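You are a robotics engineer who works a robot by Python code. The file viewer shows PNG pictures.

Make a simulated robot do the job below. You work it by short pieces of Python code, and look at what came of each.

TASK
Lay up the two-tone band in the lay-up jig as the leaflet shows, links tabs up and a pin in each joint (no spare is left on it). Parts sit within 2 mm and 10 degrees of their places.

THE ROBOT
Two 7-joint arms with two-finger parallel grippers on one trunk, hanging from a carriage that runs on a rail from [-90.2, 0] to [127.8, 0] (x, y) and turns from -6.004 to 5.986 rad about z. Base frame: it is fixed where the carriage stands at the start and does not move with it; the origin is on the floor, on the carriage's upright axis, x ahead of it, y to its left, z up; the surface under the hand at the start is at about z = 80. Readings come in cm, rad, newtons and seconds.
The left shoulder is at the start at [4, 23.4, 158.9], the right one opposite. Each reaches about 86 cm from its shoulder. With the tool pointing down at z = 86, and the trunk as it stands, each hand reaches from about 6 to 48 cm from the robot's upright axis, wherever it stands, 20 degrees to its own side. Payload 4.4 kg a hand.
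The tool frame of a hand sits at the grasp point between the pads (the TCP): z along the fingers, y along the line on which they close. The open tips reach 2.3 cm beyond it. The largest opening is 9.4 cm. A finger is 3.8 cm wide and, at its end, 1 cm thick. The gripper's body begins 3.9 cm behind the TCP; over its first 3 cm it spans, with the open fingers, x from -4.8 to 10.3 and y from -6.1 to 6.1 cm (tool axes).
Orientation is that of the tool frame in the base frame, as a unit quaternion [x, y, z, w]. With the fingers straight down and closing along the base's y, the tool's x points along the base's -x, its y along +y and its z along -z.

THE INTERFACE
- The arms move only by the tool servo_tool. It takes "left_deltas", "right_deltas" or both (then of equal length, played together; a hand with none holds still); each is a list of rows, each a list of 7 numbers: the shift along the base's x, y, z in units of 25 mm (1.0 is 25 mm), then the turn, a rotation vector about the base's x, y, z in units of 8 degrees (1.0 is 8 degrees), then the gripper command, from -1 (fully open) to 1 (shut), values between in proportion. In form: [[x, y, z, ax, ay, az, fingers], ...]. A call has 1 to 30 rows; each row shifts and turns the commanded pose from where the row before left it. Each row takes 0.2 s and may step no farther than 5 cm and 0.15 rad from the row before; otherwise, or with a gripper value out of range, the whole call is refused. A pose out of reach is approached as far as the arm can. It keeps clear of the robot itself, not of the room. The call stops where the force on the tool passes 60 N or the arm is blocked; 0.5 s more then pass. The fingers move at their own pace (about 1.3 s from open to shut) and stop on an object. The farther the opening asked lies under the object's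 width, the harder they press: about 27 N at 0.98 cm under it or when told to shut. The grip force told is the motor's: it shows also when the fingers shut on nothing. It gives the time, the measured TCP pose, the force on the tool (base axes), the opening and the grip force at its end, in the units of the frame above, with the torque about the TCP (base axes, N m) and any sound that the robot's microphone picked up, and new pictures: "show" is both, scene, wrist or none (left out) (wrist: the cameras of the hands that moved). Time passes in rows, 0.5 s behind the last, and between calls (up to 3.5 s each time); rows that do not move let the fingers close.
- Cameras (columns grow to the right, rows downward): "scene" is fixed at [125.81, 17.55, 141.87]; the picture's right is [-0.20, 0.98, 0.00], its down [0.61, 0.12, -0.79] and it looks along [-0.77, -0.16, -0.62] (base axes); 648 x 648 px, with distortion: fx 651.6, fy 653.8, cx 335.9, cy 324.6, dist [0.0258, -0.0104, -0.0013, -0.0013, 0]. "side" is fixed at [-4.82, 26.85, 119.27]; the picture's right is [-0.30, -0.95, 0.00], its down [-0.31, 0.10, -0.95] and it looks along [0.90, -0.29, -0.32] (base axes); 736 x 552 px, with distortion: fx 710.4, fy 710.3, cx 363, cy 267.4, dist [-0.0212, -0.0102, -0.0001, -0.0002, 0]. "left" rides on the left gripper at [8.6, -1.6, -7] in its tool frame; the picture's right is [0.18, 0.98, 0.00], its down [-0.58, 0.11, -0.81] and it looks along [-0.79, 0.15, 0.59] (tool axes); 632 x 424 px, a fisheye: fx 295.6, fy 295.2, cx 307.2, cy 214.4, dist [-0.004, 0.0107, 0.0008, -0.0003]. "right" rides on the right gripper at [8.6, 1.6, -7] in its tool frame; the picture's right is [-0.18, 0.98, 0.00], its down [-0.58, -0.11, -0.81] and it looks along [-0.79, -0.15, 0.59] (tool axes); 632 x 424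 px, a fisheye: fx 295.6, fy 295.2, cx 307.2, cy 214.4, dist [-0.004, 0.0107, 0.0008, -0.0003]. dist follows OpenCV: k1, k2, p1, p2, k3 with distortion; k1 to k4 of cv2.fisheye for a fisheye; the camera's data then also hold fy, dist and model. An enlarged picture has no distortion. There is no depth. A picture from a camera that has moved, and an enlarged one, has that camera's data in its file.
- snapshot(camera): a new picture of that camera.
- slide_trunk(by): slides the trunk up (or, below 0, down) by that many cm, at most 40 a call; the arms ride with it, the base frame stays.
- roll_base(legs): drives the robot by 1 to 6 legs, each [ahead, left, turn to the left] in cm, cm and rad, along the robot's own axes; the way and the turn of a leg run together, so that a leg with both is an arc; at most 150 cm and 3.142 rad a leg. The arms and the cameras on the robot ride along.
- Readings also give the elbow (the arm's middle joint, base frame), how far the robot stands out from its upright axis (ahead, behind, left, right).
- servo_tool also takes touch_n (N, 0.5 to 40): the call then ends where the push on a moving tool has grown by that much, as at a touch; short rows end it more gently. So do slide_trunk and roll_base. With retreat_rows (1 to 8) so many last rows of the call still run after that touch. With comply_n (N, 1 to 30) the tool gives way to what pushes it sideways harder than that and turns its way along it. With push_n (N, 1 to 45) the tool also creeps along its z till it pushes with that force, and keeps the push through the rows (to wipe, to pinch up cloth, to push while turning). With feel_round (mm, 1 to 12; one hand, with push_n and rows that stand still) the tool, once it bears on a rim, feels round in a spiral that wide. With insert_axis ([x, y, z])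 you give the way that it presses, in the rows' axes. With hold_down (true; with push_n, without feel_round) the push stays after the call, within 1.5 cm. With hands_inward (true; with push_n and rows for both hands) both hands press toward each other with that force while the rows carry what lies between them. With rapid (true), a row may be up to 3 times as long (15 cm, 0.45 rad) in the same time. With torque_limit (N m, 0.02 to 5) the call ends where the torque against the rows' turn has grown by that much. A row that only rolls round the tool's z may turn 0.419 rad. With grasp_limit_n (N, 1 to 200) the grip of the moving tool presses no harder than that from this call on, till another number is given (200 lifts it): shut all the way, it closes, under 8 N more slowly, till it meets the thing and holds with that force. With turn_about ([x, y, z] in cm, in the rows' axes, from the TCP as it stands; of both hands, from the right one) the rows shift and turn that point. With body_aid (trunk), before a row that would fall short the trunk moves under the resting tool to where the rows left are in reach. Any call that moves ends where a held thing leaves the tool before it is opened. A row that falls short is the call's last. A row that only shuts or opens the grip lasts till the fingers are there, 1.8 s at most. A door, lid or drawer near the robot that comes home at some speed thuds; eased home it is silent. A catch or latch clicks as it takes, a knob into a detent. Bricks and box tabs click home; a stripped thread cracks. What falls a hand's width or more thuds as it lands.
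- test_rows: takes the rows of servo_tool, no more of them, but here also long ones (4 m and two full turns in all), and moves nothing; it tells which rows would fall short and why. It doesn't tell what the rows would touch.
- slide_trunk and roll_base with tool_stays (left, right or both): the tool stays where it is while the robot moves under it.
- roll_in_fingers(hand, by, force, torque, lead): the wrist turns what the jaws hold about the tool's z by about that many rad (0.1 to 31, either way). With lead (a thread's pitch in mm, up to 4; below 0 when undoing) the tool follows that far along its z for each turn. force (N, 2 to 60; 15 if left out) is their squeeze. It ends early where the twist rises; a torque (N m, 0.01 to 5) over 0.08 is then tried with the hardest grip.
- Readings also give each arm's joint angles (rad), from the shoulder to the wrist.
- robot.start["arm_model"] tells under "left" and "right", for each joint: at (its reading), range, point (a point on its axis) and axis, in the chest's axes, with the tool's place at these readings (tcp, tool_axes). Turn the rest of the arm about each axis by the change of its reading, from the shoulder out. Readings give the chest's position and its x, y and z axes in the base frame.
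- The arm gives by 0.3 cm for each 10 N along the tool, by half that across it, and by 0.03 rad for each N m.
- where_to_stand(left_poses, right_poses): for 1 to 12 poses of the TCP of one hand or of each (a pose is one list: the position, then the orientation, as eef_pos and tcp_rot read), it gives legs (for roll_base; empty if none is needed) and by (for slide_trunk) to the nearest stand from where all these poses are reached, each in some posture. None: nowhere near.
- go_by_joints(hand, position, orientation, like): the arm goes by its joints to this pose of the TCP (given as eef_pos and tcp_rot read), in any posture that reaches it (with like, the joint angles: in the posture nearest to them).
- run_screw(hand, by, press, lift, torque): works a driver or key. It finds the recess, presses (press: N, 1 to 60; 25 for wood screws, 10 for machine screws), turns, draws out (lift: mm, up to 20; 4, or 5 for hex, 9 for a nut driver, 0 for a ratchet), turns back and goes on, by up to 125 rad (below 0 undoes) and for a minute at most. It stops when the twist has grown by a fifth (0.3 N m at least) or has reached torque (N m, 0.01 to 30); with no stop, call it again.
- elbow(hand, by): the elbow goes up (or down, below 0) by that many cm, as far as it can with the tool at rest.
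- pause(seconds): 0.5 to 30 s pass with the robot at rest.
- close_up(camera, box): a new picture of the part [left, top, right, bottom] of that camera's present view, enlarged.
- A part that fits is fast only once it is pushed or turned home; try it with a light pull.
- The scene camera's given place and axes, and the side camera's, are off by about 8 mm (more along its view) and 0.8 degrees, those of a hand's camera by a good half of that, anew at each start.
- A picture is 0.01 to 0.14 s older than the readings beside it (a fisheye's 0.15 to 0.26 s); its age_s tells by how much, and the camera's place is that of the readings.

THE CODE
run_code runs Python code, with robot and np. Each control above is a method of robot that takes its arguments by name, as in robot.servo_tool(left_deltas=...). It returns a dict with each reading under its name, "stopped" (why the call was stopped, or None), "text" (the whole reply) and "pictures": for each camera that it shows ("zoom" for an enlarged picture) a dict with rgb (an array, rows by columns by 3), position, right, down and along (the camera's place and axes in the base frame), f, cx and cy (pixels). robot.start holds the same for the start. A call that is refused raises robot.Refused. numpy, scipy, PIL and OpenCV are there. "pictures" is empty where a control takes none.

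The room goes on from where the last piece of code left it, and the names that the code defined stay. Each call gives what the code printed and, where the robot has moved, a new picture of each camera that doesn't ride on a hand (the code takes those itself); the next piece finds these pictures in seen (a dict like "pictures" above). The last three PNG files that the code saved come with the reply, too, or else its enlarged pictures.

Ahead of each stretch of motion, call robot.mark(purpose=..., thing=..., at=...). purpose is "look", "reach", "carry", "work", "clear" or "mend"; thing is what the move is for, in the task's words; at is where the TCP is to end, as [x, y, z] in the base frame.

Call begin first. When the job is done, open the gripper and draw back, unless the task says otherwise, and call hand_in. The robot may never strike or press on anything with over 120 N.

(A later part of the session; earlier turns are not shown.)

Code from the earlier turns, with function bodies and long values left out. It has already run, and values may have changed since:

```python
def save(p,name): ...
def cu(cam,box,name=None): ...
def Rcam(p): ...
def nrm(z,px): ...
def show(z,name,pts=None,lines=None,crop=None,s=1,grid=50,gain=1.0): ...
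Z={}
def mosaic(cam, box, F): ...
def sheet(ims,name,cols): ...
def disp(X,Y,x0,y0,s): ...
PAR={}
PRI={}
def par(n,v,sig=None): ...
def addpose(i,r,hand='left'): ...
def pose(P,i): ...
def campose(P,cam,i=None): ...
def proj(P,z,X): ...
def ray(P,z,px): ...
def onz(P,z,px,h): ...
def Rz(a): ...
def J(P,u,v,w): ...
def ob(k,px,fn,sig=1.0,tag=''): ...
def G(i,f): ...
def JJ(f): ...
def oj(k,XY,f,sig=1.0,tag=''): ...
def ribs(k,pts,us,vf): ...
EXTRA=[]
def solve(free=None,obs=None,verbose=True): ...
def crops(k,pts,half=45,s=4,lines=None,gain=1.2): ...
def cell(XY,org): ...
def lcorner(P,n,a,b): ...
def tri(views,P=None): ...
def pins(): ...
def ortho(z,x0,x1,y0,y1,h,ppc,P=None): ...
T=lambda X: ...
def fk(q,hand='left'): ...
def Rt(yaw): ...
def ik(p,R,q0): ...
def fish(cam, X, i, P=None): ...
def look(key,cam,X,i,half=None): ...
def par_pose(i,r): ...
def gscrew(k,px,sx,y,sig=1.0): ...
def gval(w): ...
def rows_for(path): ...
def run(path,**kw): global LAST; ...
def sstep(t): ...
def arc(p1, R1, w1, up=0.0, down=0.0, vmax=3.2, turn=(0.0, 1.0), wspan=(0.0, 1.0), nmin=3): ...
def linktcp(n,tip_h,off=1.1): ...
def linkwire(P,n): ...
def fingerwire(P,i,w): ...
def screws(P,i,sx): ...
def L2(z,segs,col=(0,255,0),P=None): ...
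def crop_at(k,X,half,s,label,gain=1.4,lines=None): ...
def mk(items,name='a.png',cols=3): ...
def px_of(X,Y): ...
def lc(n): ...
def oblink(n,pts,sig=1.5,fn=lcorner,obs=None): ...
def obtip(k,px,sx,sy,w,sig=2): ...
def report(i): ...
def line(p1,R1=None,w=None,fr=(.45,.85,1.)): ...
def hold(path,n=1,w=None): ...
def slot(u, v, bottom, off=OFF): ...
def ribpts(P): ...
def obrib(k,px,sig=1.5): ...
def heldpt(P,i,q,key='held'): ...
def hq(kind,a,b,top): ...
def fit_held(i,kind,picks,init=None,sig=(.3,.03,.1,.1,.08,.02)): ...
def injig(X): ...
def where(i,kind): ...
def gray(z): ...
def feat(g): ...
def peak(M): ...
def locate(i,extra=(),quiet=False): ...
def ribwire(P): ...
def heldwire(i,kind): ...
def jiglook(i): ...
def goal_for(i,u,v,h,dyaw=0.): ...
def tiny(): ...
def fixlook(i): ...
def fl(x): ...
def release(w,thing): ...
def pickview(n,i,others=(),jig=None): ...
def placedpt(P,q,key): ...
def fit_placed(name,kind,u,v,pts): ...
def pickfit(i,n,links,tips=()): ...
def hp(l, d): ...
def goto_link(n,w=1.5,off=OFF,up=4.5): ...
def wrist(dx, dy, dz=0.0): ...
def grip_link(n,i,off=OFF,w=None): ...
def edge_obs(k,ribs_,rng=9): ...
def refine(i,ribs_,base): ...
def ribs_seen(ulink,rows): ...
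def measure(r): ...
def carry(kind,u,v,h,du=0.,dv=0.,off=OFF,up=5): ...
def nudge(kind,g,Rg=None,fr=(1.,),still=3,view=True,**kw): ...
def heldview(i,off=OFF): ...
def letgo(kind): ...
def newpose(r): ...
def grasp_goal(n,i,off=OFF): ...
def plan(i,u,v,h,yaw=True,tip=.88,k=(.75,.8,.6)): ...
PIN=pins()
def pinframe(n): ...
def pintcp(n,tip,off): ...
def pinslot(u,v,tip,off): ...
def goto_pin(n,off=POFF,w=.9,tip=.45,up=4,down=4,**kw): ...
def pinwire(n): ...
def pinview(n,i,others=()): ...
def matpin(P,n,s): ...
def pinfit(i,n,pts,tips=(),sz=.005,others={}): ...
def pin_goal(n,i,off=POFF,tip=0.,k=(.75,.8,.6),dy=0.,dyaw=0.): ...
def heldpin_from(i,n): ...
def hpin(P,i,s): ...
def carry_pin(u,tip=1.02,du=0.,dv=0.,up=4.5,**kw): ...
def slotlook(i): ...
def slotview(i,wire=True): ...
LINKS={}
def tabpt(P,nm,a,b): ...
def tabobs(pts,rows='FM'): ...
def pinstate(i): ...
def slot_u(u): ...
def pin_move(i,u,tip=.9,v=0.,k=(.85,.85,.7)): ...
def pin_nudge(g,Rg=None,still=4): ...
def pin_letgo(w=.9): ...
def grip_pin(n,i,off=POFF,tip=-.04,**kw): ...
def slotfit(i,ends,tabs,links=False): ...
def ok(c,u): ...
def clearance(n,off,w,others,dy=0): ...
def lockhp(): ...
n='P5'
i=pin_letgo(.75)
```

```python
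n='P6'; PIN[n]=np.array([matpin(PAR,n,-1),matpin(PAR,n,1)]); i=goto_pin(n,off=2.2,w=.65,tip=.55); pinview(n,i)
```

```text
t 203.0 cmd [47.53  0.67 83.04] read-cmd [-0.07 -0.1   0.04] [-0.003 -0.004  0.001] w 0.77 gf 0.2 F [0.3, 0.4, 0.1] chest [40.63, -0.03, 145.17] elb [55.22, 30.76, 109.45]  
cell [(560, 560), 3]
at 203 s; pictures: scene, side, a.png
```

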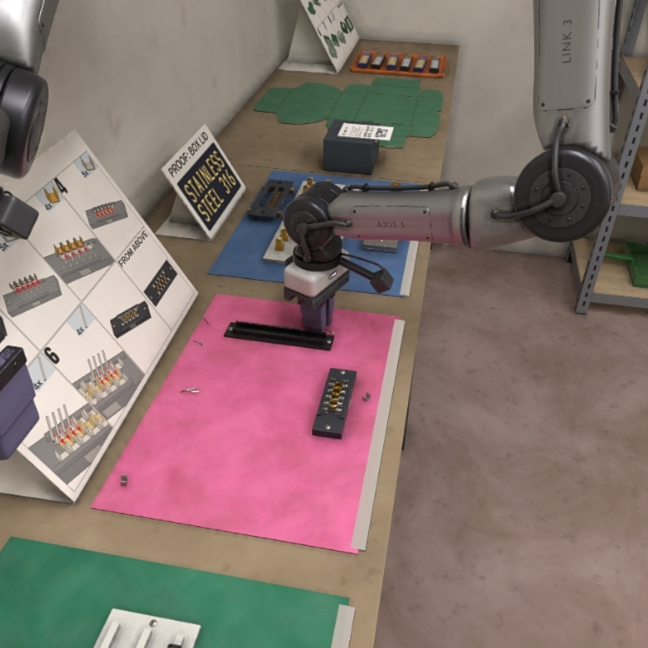

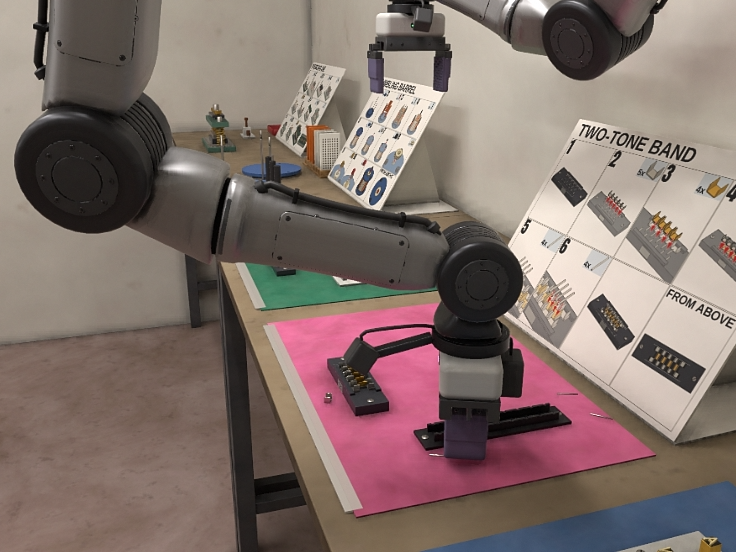

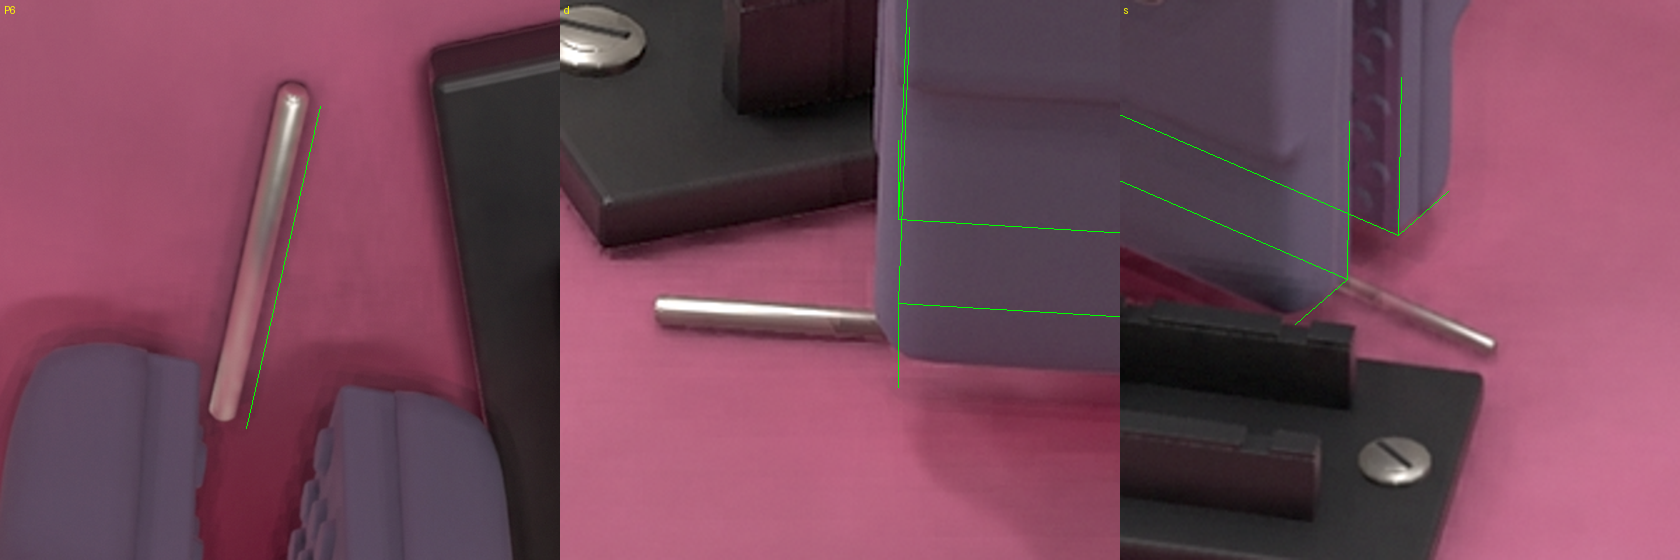

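```python
pinfit(i,n,[(293,90),(223,414),(656,309),(1494,347)],[((1400,234),1,-1),((1351,279),1,1)])
p,R=pose(PAR,i); z=Z['l%d'%i]
for XY in[(432,52),(484,420)]:
    k,px=px_of(*XY); t,Rc=campose(PAR,'left',i); d=Rc@np.r_[(px-(z['cx'],z['cy']))/z['f'],1]; print('rack foot',t+d*(PAR['zmat'][0]-t[2])/d[2])
print(clearance('P6',2.17,.77,[],-.08)); tiny()
```

```text
pin/l102 1.2; pin/d102 0.8; pin/s102 1.0; tip/s102 1.8
pose [47.6737  0.6423 83.2039] minus cmd [ 0.148  -0.0261  0.168 ] rot [-0.0032 -0.0045  0.0006] tip over mat 0.698
sd [0.0242 0.0231 0.0295]
mP6 [48.4077  2.6838  1.1556 -0.0016 -0.0005] in tool [[1.008, -0.166, 2.907], [3.328, -0.156, 2.905]]
rack foot [49.6767  3.7635 80.2059]
rack foot [49.6303  1.1255 80.2059]
{'rack': 0.13}
at 203 s; pictures: a.png
```

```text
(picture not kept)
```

```python
r=grip_pin(n,i,off=2.17,tip=-.03,dy=-.07); i=newpose(r); pinview(n,i)
```

```text
final approach [-0.1684  0.0829 -0.6688]
t 204.4 cmd [47.36  0.75 82.37] read-cmd [ 0.09 -0.05  0.1 ] [0.    0.001 0.003] w 0.11 gf 6.9 F [-0.6, 1.0, 3.0] chest [40.62, -0.02, 145.17] elb [54.86, 30.52, 109.52]  
mean F [-0.42, 0.72, 3.12]
cell [(560, 560), 3]
at 204 s; pictures: scene, side, a.png
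```

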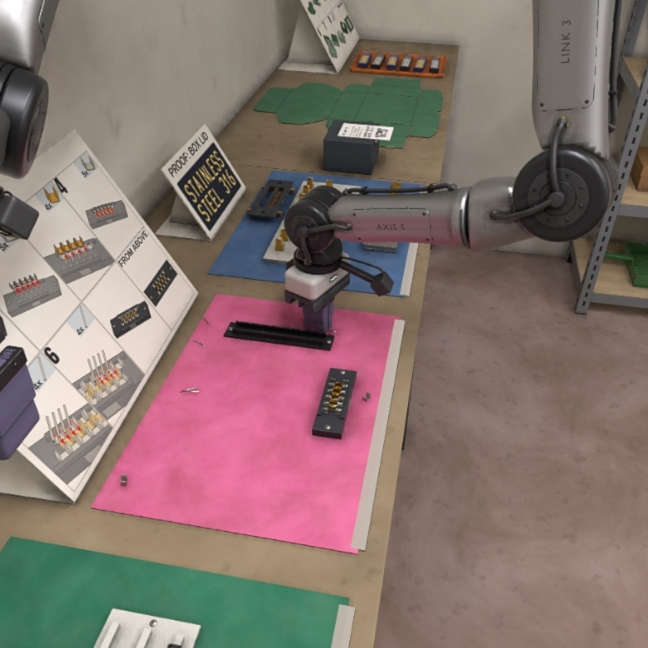

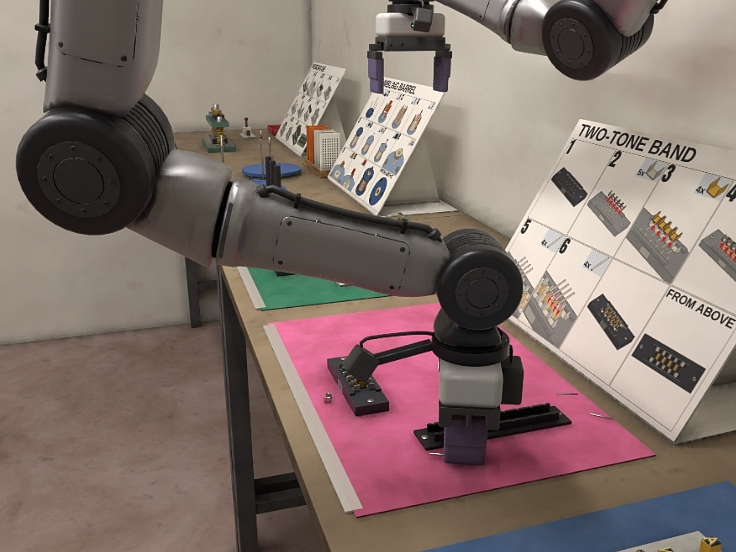

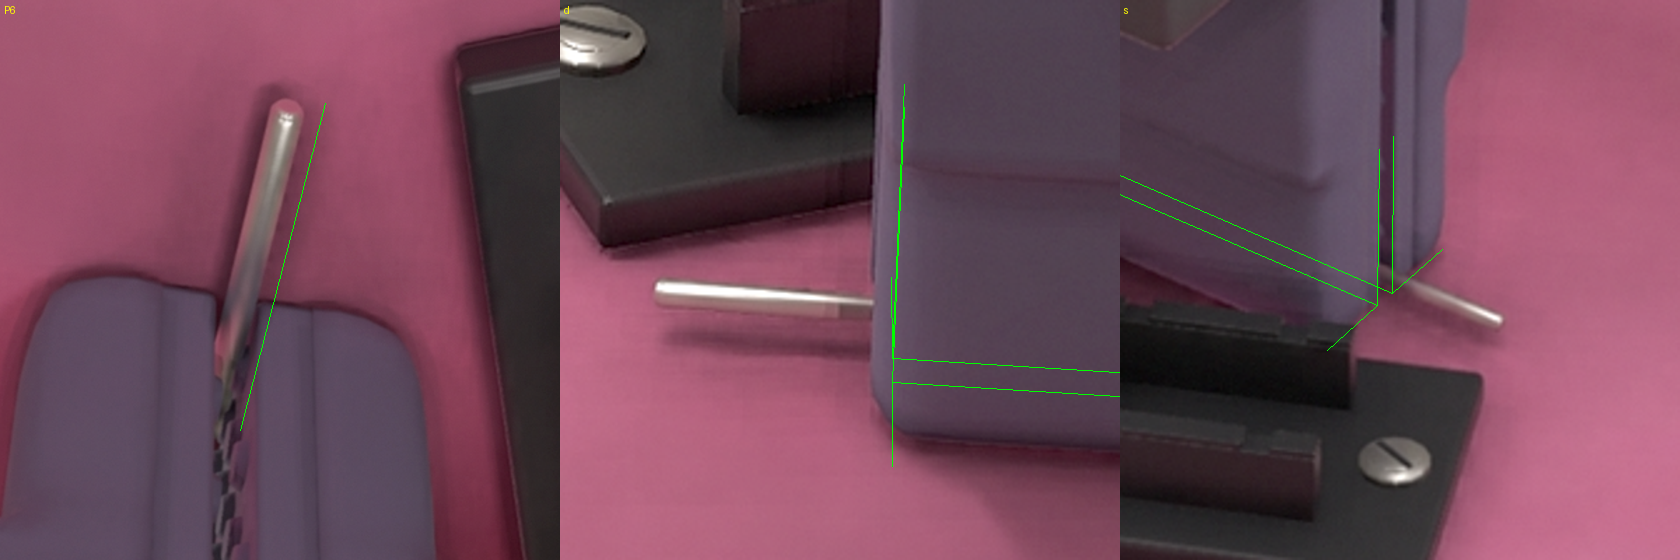

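```python
def axisres(i,pts):
    L=[px_of(*XY) for XY in pts]
    def f(P):
        out=[]
        for k,px in L:
            a,b=proj(P,Z[k],hpin(P,i,-1)),proj(P,Z[k],hpin(P,i,1)); t=(b-a)/np.linalg.norm(b-a); out.append((t[0]*(px-a)[1]-t[1]*(px-a)[0])/(1.2 if k[0]=='l' else .6))
        return np.array(out)
    return f
par('hp',[2.17,0,2.0,0,0],np.array([.1,.01,.3,.008,.1]))
obs=[]
for XY in[(287,107),(655,292),(1501,322)]:
    k,px=px_of(*XY); obs.append((k,px,lambda P:hpin(P,i,1),1.2 if k[0]=='l' else .6,'pin'))
k,px=px_of(456,48); obs.append((k,px,lambda P:np.array([49.6767,3.7635,80.2059]),2,'rack'))
EXTRA.append(axisres(i,[(868,307),(1400,277),(240,300)])); EXTRA.append(lambda P:(pose(P,i)[0][2]-2.3-P['zmat'][0]-.01)/.02)
SD=solve(['dp_%d'%i,'hp'],obs); EXTRA.clear(); report(i); print(PAR['hp'],SD['hp'],hpin(PAR,i,-1),hpin(PAR,i,1)); tiny()
```

```text
pin/l103 0.6; pin/d103 0.1; pin/s103 0.8; rack/l103 1.4
pose [47.4362  0.7202 82.5111] minus cmd [ 0.0789 -0.0311  0.144 ] rot [0.0009 0.0008 0.0024] tip over mat 0.005
[ 2.1777 -0.011   2.0087  0.0022 -0.0048] [0.0158 0.0068 0.0214 0.006  0.011 ] [47.829   1.6601 80.4973] [48.7565  3.7866 80.5093]
at 204 s; pictures: a.png
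```

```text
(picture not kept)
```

```python
PRI['hp']=(PAR['hp'].copy(),np.array([.03,.01,.04,.006,.015]))
print(slot_u(-.3))
i=carry_pin(slot_u(-.3),tip=.93,du=-.11,dv=.04); slotview(i,False)
```

```text
-0.30147181555930164
t 206.9 cmd [63.42  4.46 84.6 ] read-cmd [ 0.14 -0.19 -0.1 ] [ 0.001  0.001 -0.006] w 0.11 gf 6.9 F [-0.5, 0.5, 0.7] chest [40.63, -0.01, 145.14] elb [59.83, 34.27, 112.59]  
cell [(840, 840), 2]
at 207 s; pictures: scene, side, a.png
```

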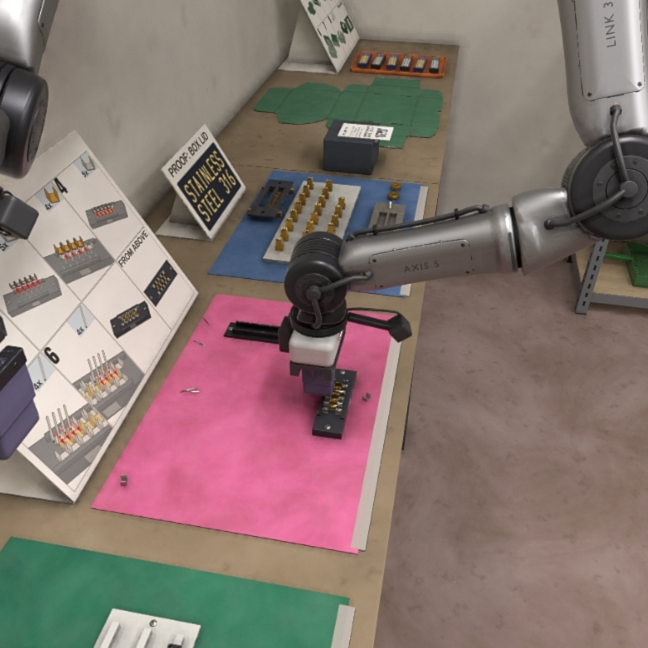

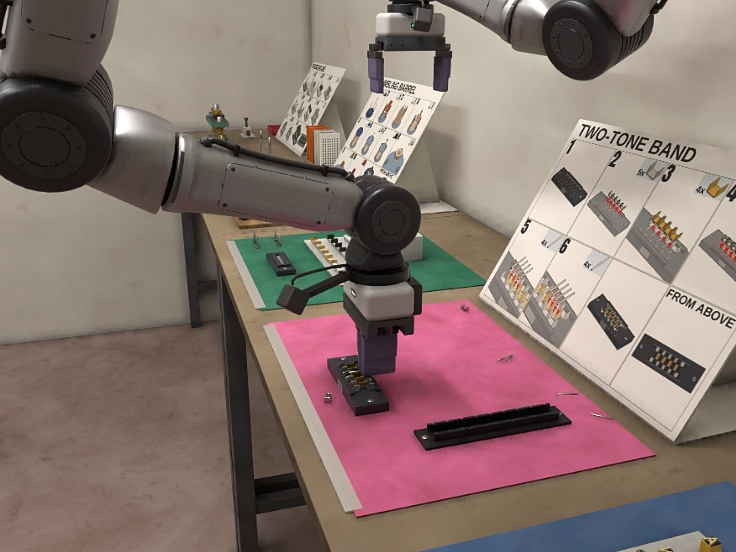

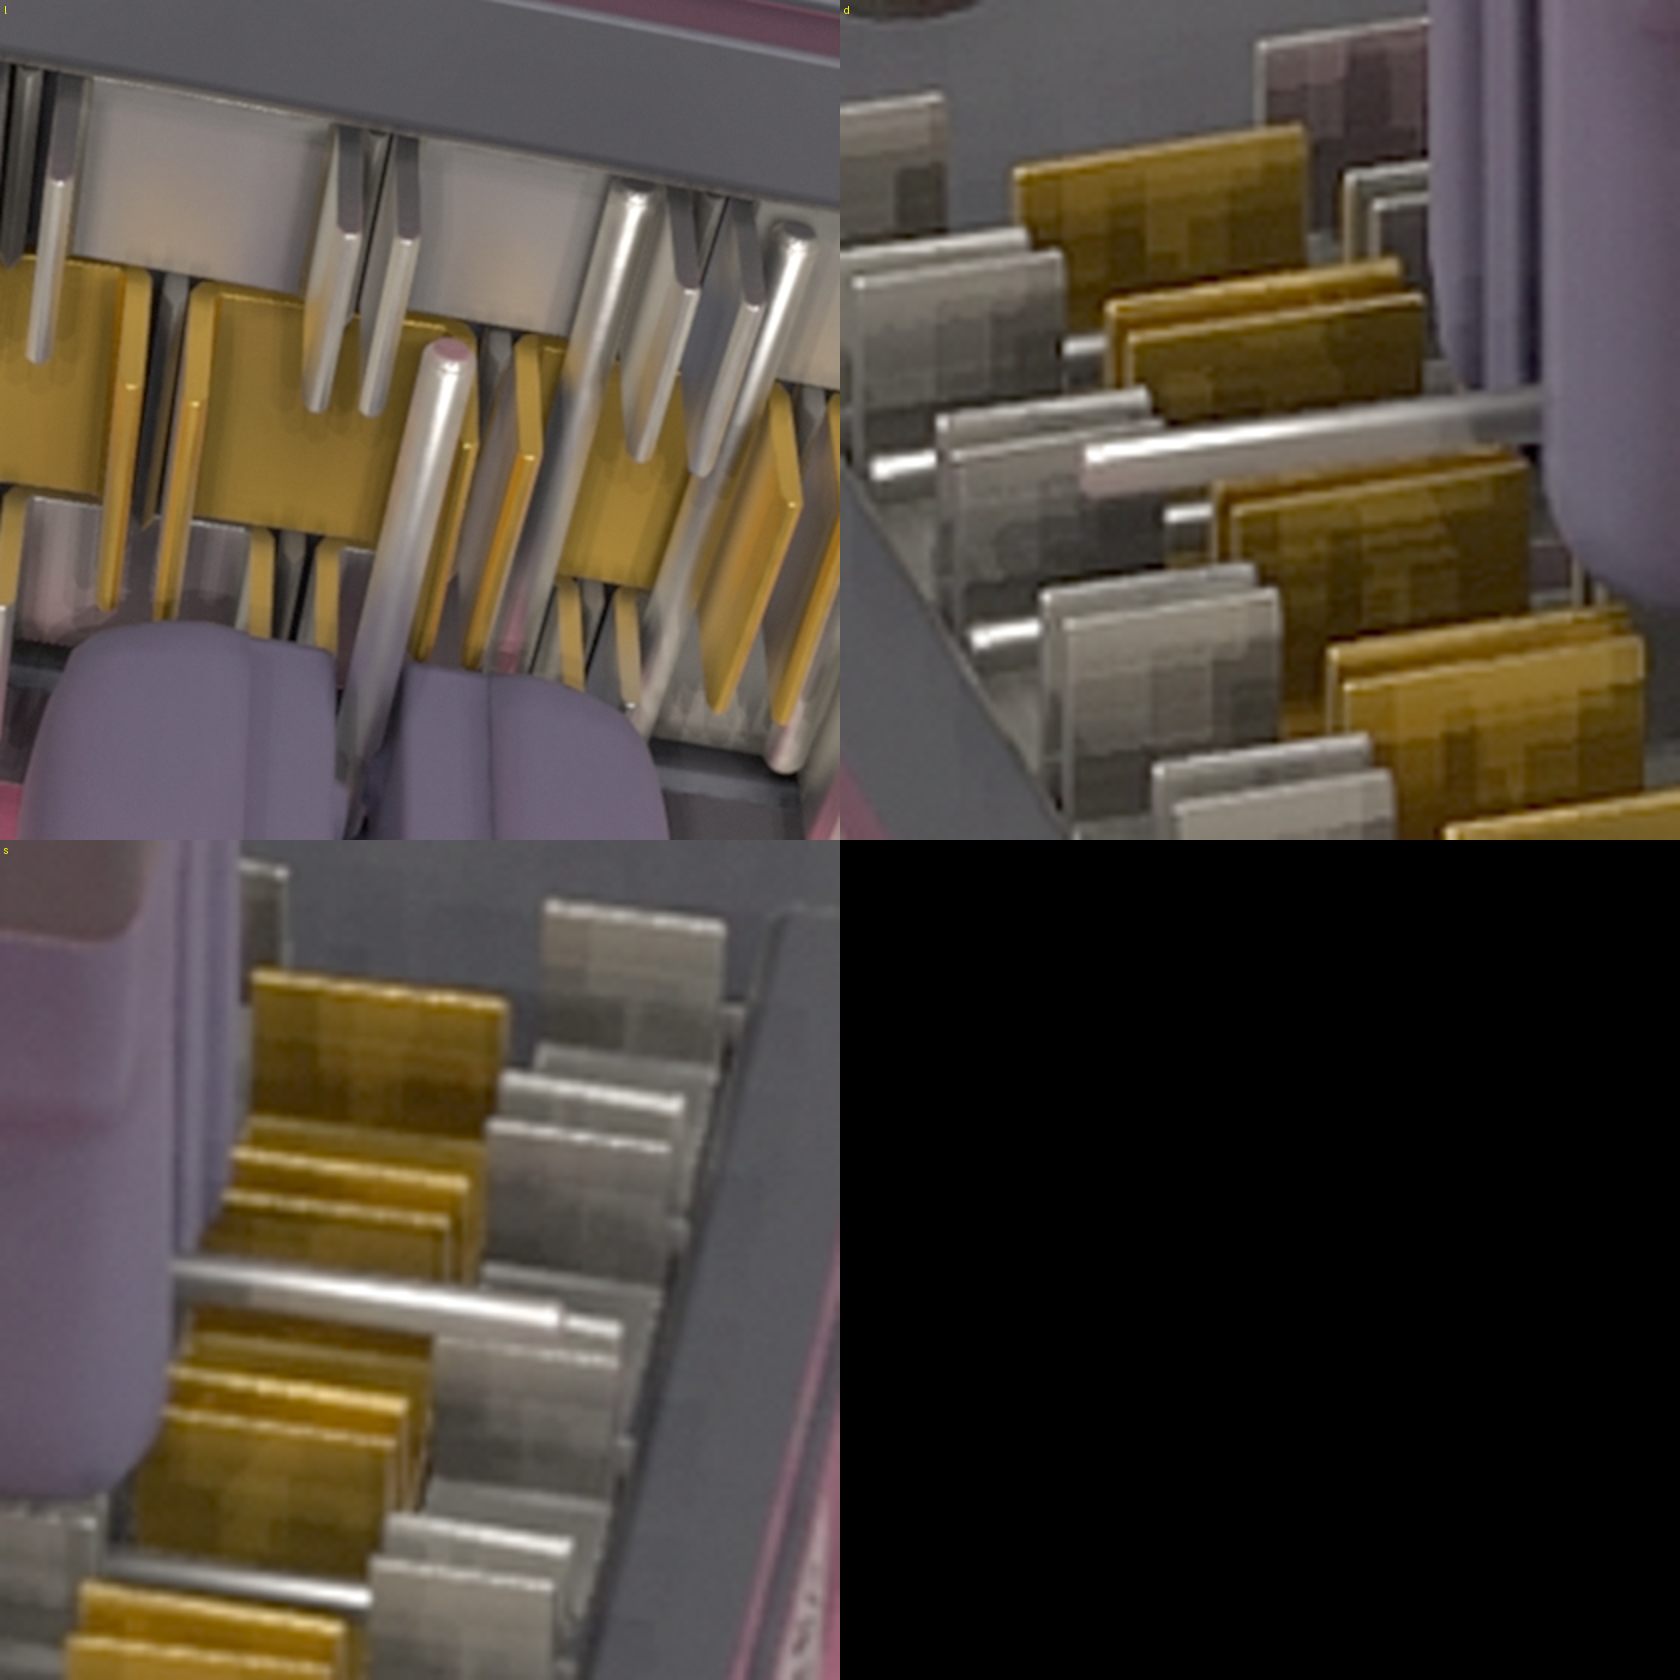

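```python
EXTRA.append(axisres(i,[(1535,416),(180,1276),(365,700)]))
c,e=slotfit(i,[(451,349),(1083,473),(562,1322)],[(61,180,'F',1),(38,359,'F',-1),(350,235,'F',1),(316,409,'F',-1),(407,238,'F',1),(370,413,'F',-1),(690,290,'F',1),(638,459,'F',-1),(753,307,'F',1),(701,474,'F',-1),(131,387,'M',1),(193,405,'M',1),(468,446,'M',1),(526,457,'M',1),(793,503,'M',1)]); EXTRA.clear()
if ok(c,-.3) and abs(c[0]-slot_u(-.3))<.06: i=pin_letgo()
else: tiny()
```

```text
tab/l104 0.8; pin/l104 0.6; pin/d104 0.1; pin/s104 0.4
pose [63.5195  4.2356 84.5374] minus cmd [ 0.0974 -0.2197 -0.0647] rot [ 0.0004  0.0016 -0.0043] tip over mat 2.032
hp [ 2.1648 -0.0083  2.0633  0.0019 -0.0154] sd pose [0.0075 0.0128 0.0198]
pin centre [-0.316 -0.173  1.082] ends [-0.322 -1.333  1.064] [-0.31   0.987  1.1  ] tip h 0.845
at 207 s; pictures: a.png
```

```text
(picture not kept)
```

```python
g=pin_move(i,slot_u(-.3),tip=.89,k=(.85,.8,.7)); i=pin_nudge(g)
```

```text
move [0.0293 0.1389 0.0253]
t 208.1 cmd [63.45  4.59 84.63] read-cmd [ 0.09 -0.34 -0.1 ] [ 0.001  0.001 -0.006] w 0.11 gf 7.3 F [0.4, 0.1, 0.8] chest [40.63, -0.01, 145.14] elb [59.78, 34.8, 112.74]  
cell [(840, 840), 2]
at 208 s; pictures: scene, side, a.png
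```

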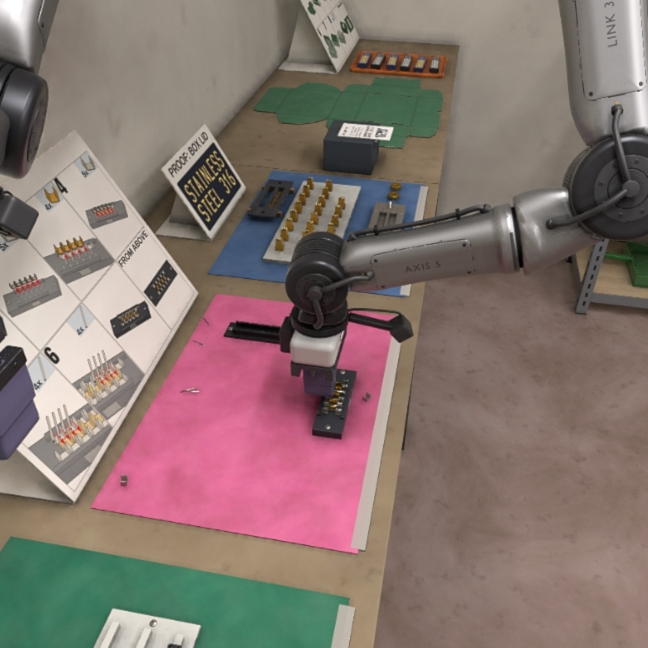

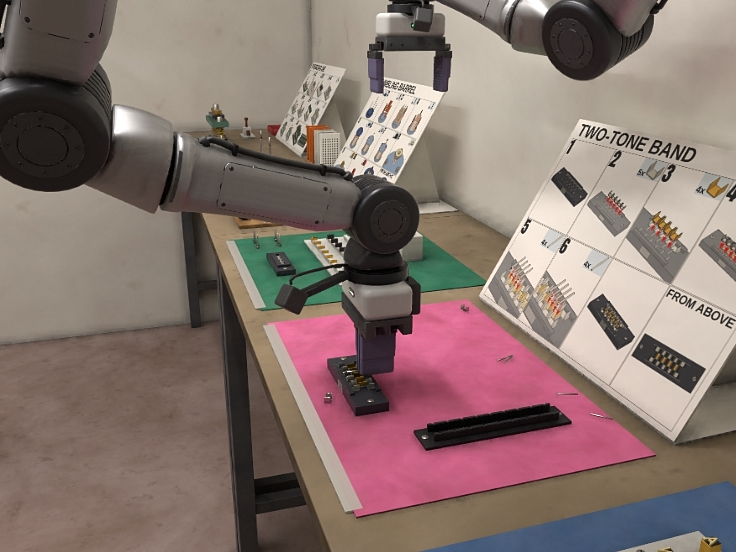

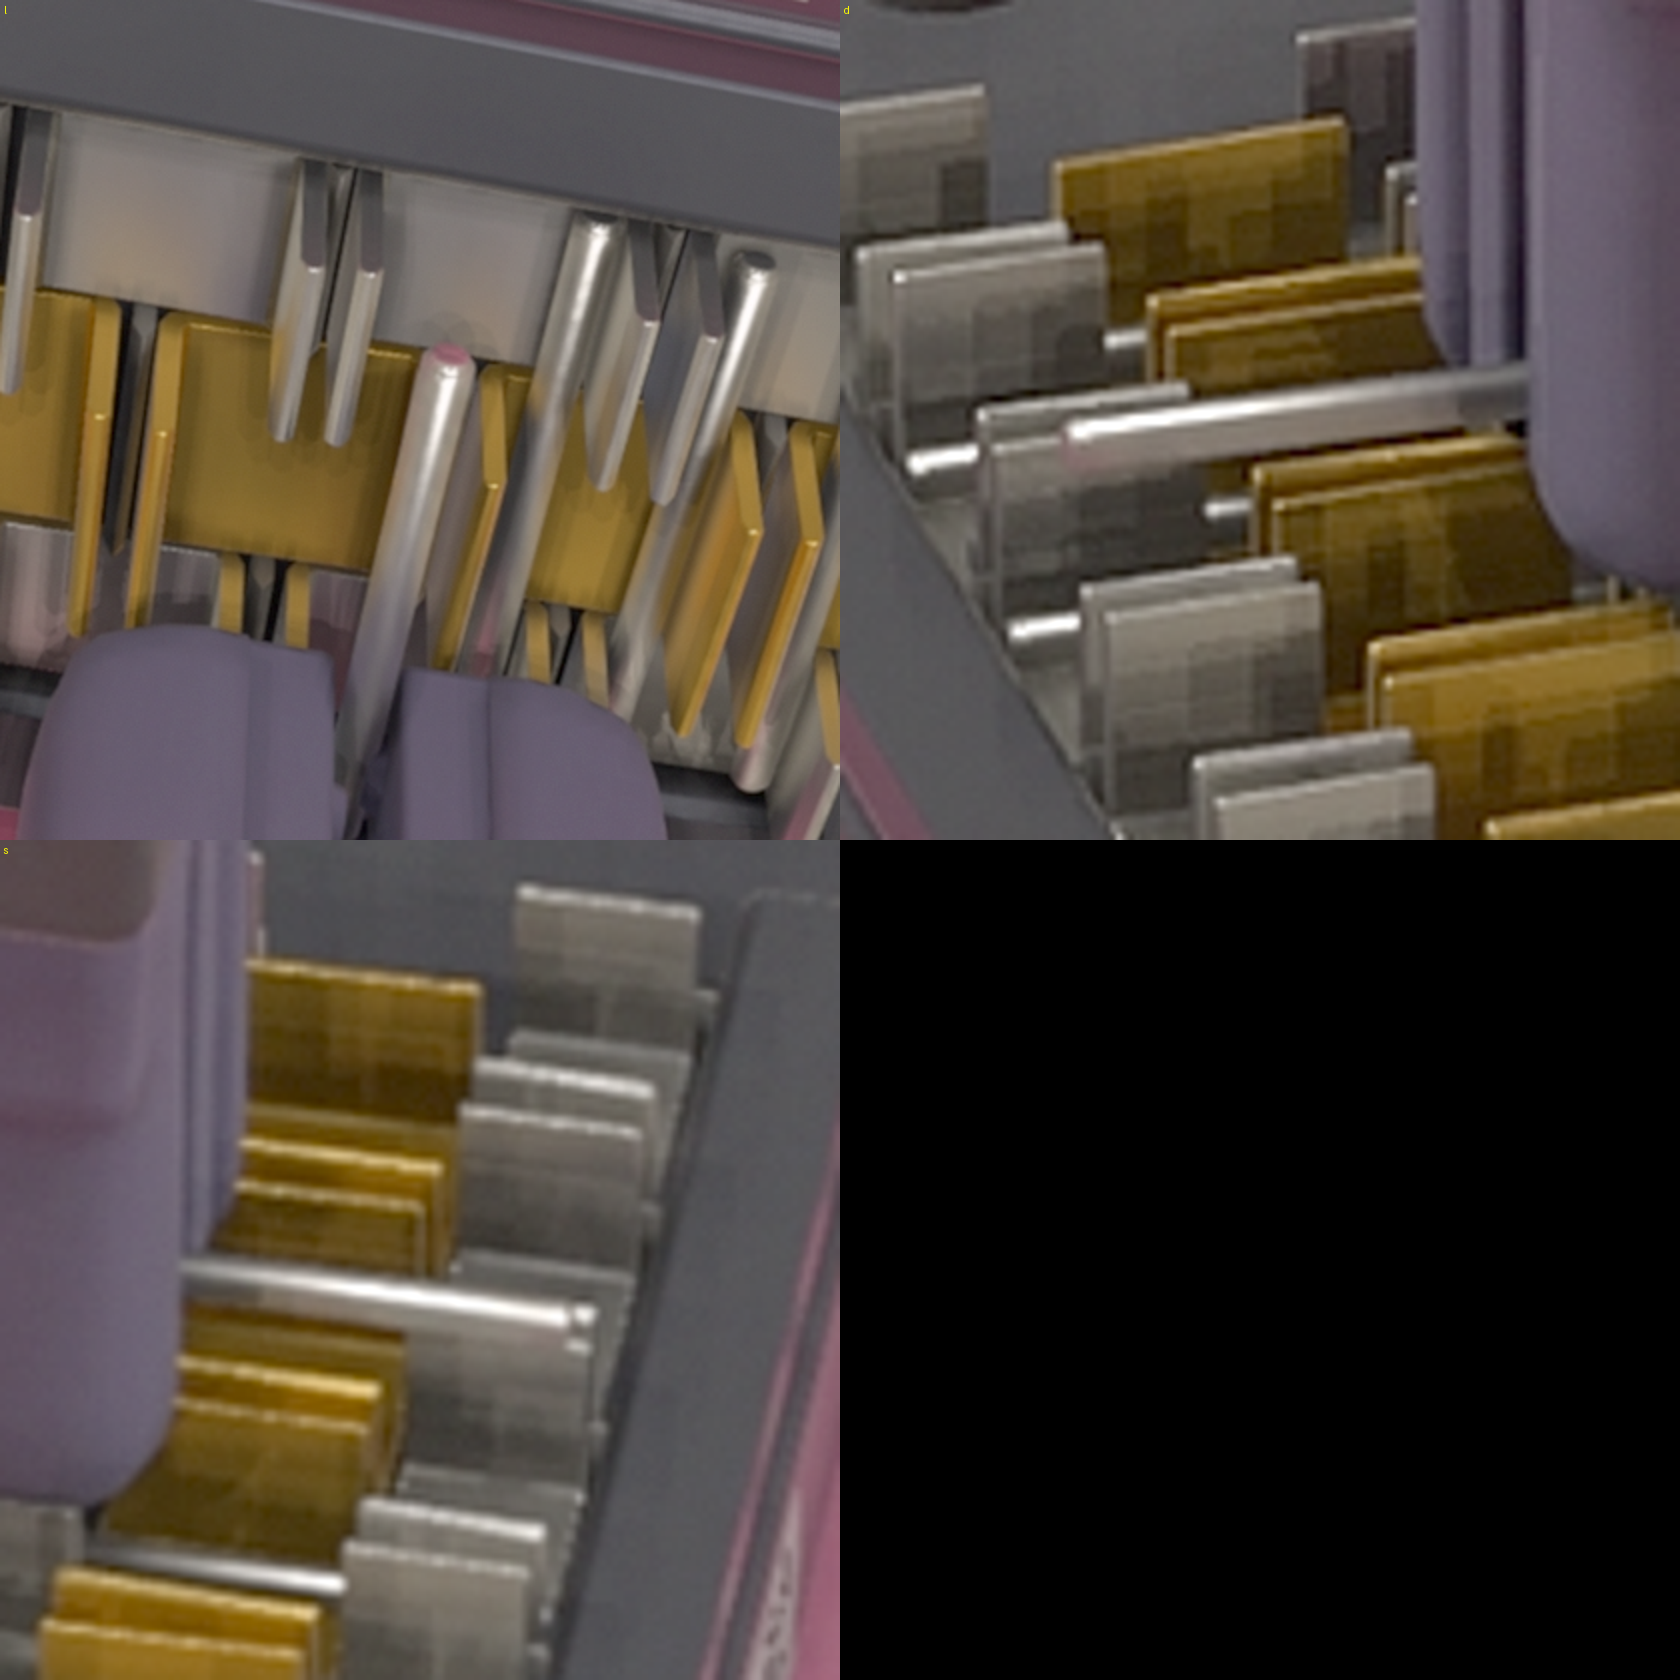

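```python
lockhp()
c,e=slotfit(i,[(451,354),(1066,446),(568,1324)],[(29,213,'F',1),(8,391,'F',-1),(314,267,'F',1),(282,439,'F',-1),(371,270,'F',1),(336,443,'F',-1),(651,321,'F',1),(601,488,'F',-1),(711,337,'F',1),(663,503,'F',-1),(100,418,'M',1),(162,434,'M',1),(492,486,'M',1),(752,532,'M',1),(811,544,'M',1)]); tiny()
```

```text
tab/l105 0.8; pin/l105 0.6; pin/d105 0.2; pin/s105 0.4
pose [63.6139  4.3857 84.584 ] minus cmd [ 0.1625 -0.2085 -0.0433] rot [ 0.0008  0.002  -0.004 ] tip over mat 2.078
hp [ 2.1628 -0.0063  2.065   0.0027 -0.0134] sd pose [0.0072 0.0093 0.0133]
pin centre [-0.221 -0.024  1.127] ends [-0.228 -1.184  1.112] [-0.214  1.136  1.143] tip h 0.892
at 208 s; pictures: a.png
```

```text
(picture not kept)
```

```python
i=pin_letgo()
```

```text
t 208.9 cmd [63.45  4.59 84.63] read-cmd [ 0.08 -0.35 -0.1 ] [-0.001  0.002  0.004] w 0.98 gf 0.2 F [-0.1, -0.3, -1.0] chest [40.63, -0.01, 145.14] elb [59.59, 34.59, 112.53]  
cell [(840, 840), 2]
at 209 s; pictures: scene, side, a.png
```

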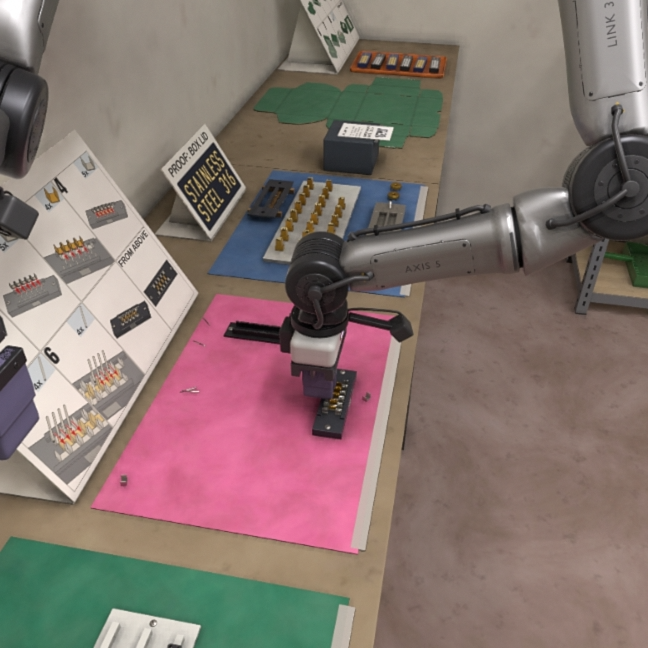

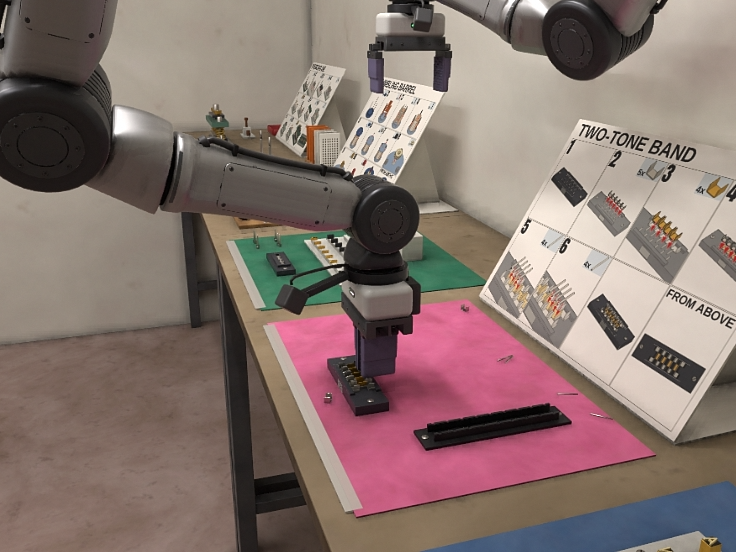

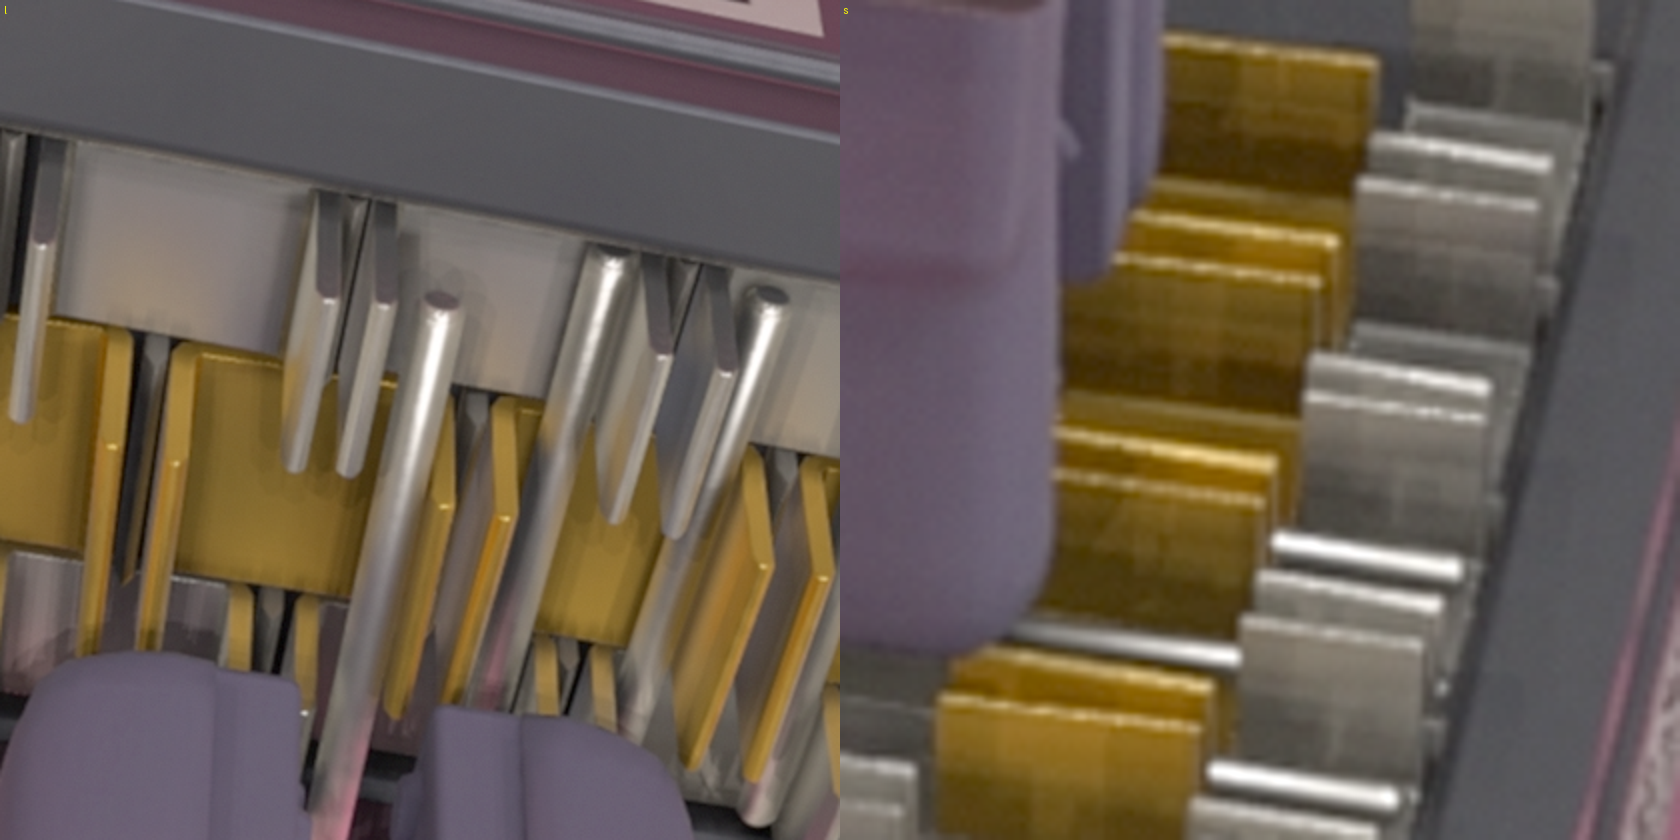

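```python
X=J(PAR,-.3,0,.2); look('l%d'%i,'left',X,i,52); look('d%d'%i,'side',X,i); look('s%d'%i,'scene',X,i)
mk([crop_at('l%d'%i,X,210,2,'l',1.4),crop_at('d%d'%i,X+[0,.3,0],70,6,'d',1.6),crop_at('s%d'%i,X+[0,.3,0],70,6,'s',1.6)],cols=2)
print(Z['l%d'%i].get('age_s'))
```

```text
cell [(840, 840), 2]
0.246
at 209 s; pictures: a.png
```

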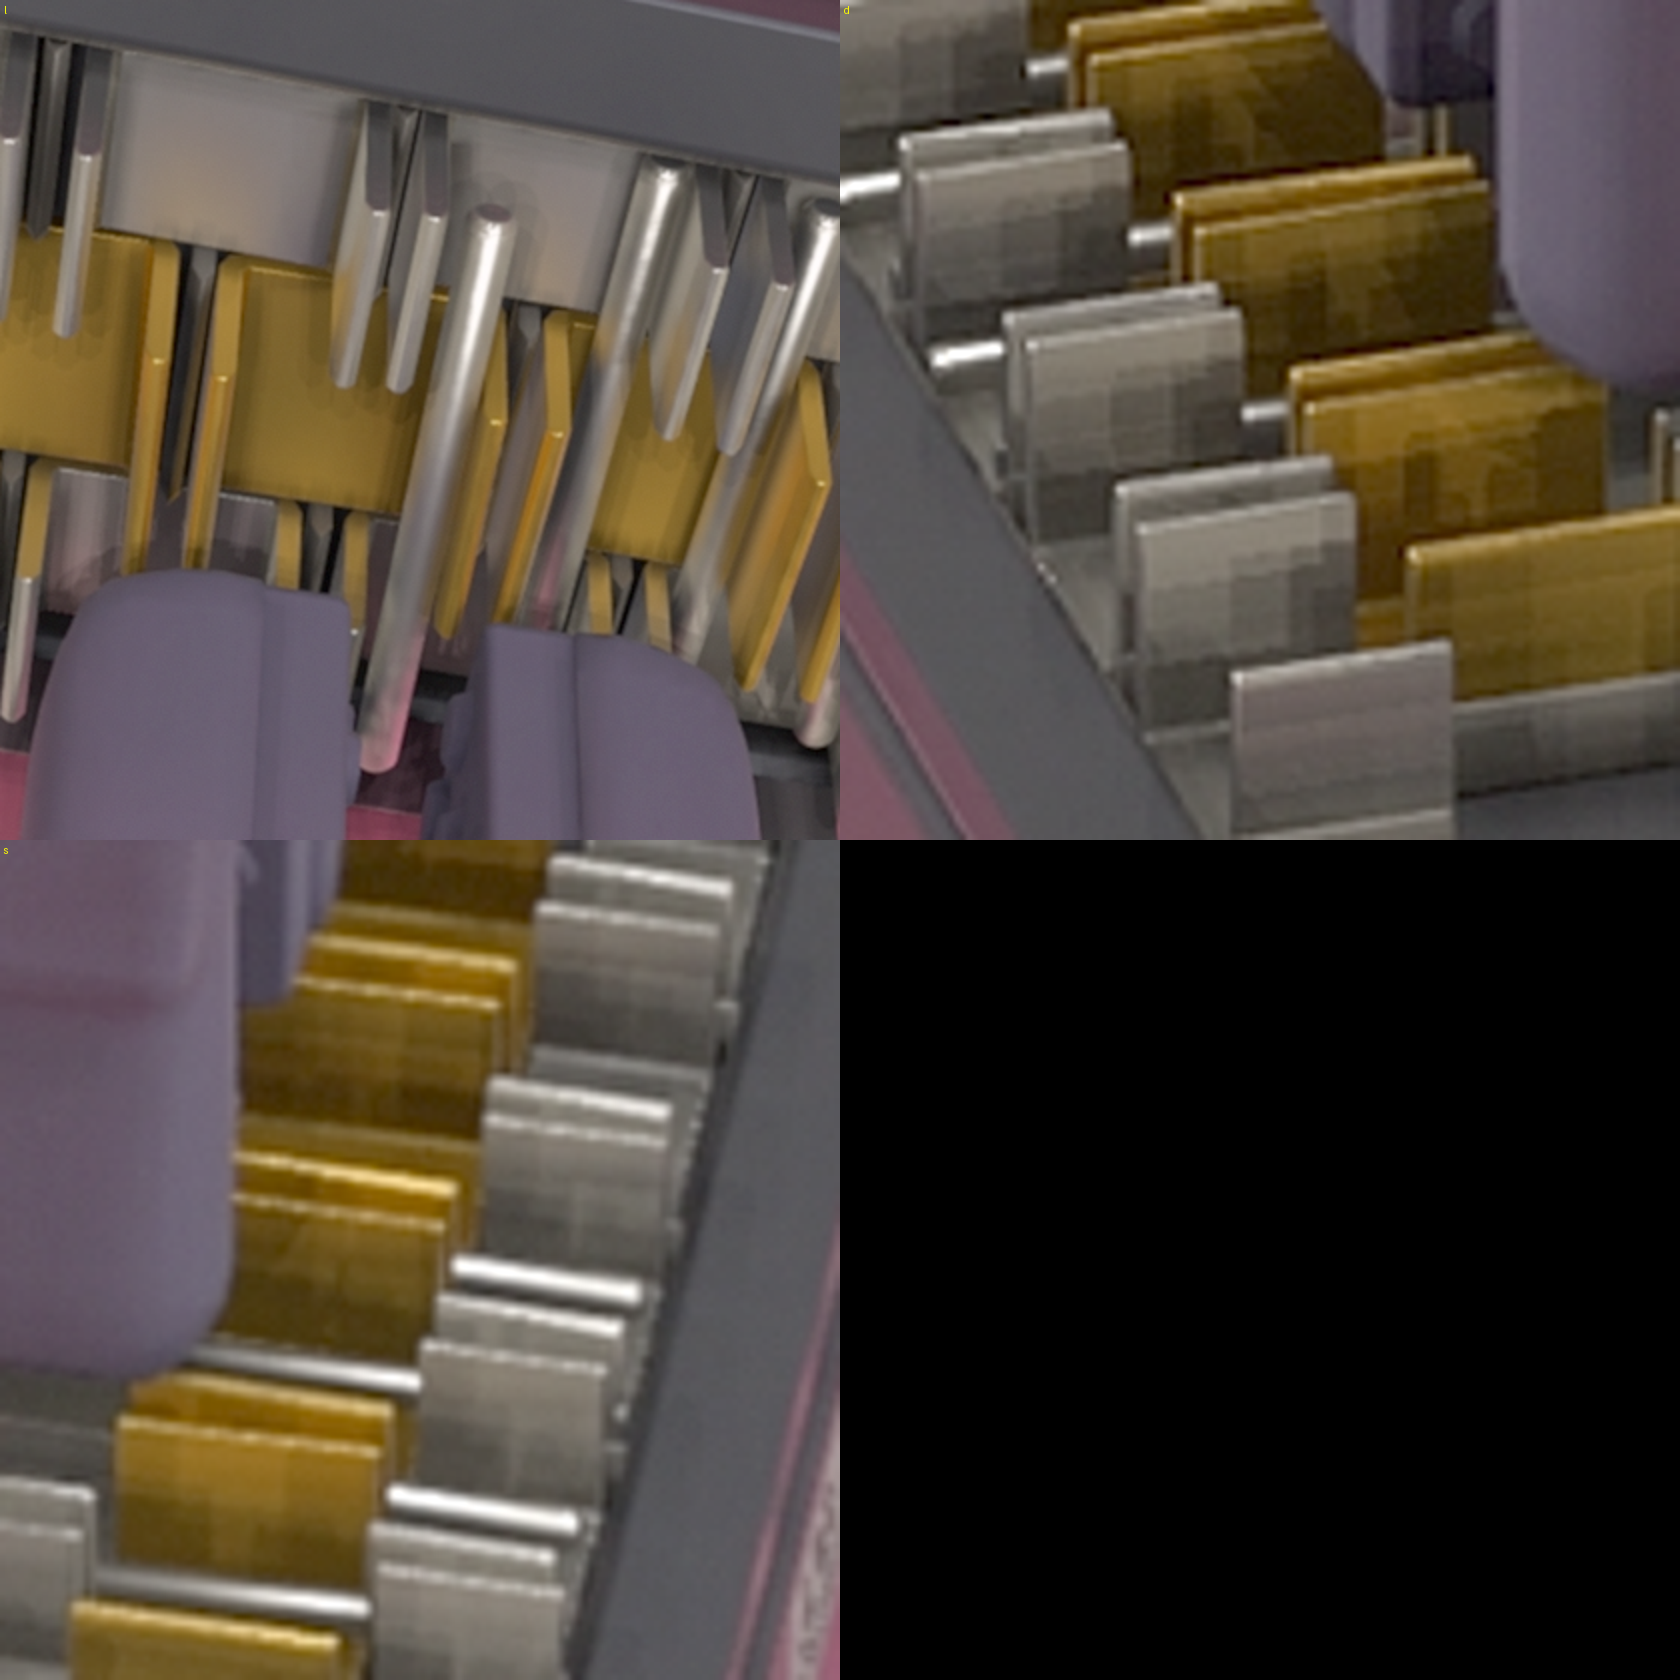

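```python
it=[]
for nm,X in(('bl',[85.5,-19.6,80.2]),('br',[43,-20.4,80.2])):
    for c,cam in(('d','side'),('s','scene')):
        look(c+nm,cam,np.array(X),i); it.append(crop_at(c+nm,np.array(X),140,1.5,nm+c,1.2))
c78=(PIN['P7'].mean(0)+PIN['P8'].mean(0))/2
for c,cam in(('d','side'),('s','scene')):
    look(c+'78',cam,c78,i); it.append(crop_at(c+'78',c78,84,2.5,'78'+c,1.2,lines=L2(Z[c+'78'],pinwire('P7')+pinwire('P8'))))
look('dtl','side',np.array([85.5,-33,106]),i); it.append(crop_at('dtl',np.array([85.5,-33,106]),140,1.5,'tl d',1.2))
look('str','scene',np.array([43,-33.5,106]),i); it.append(crop_at('str',np.array([43,-33.5,106]),140,1.5,'tr s',1.2))
mk(it,cols=4)
```

```text
cell [(420, 420), 4]
at 209 s; pictures: a.png
```

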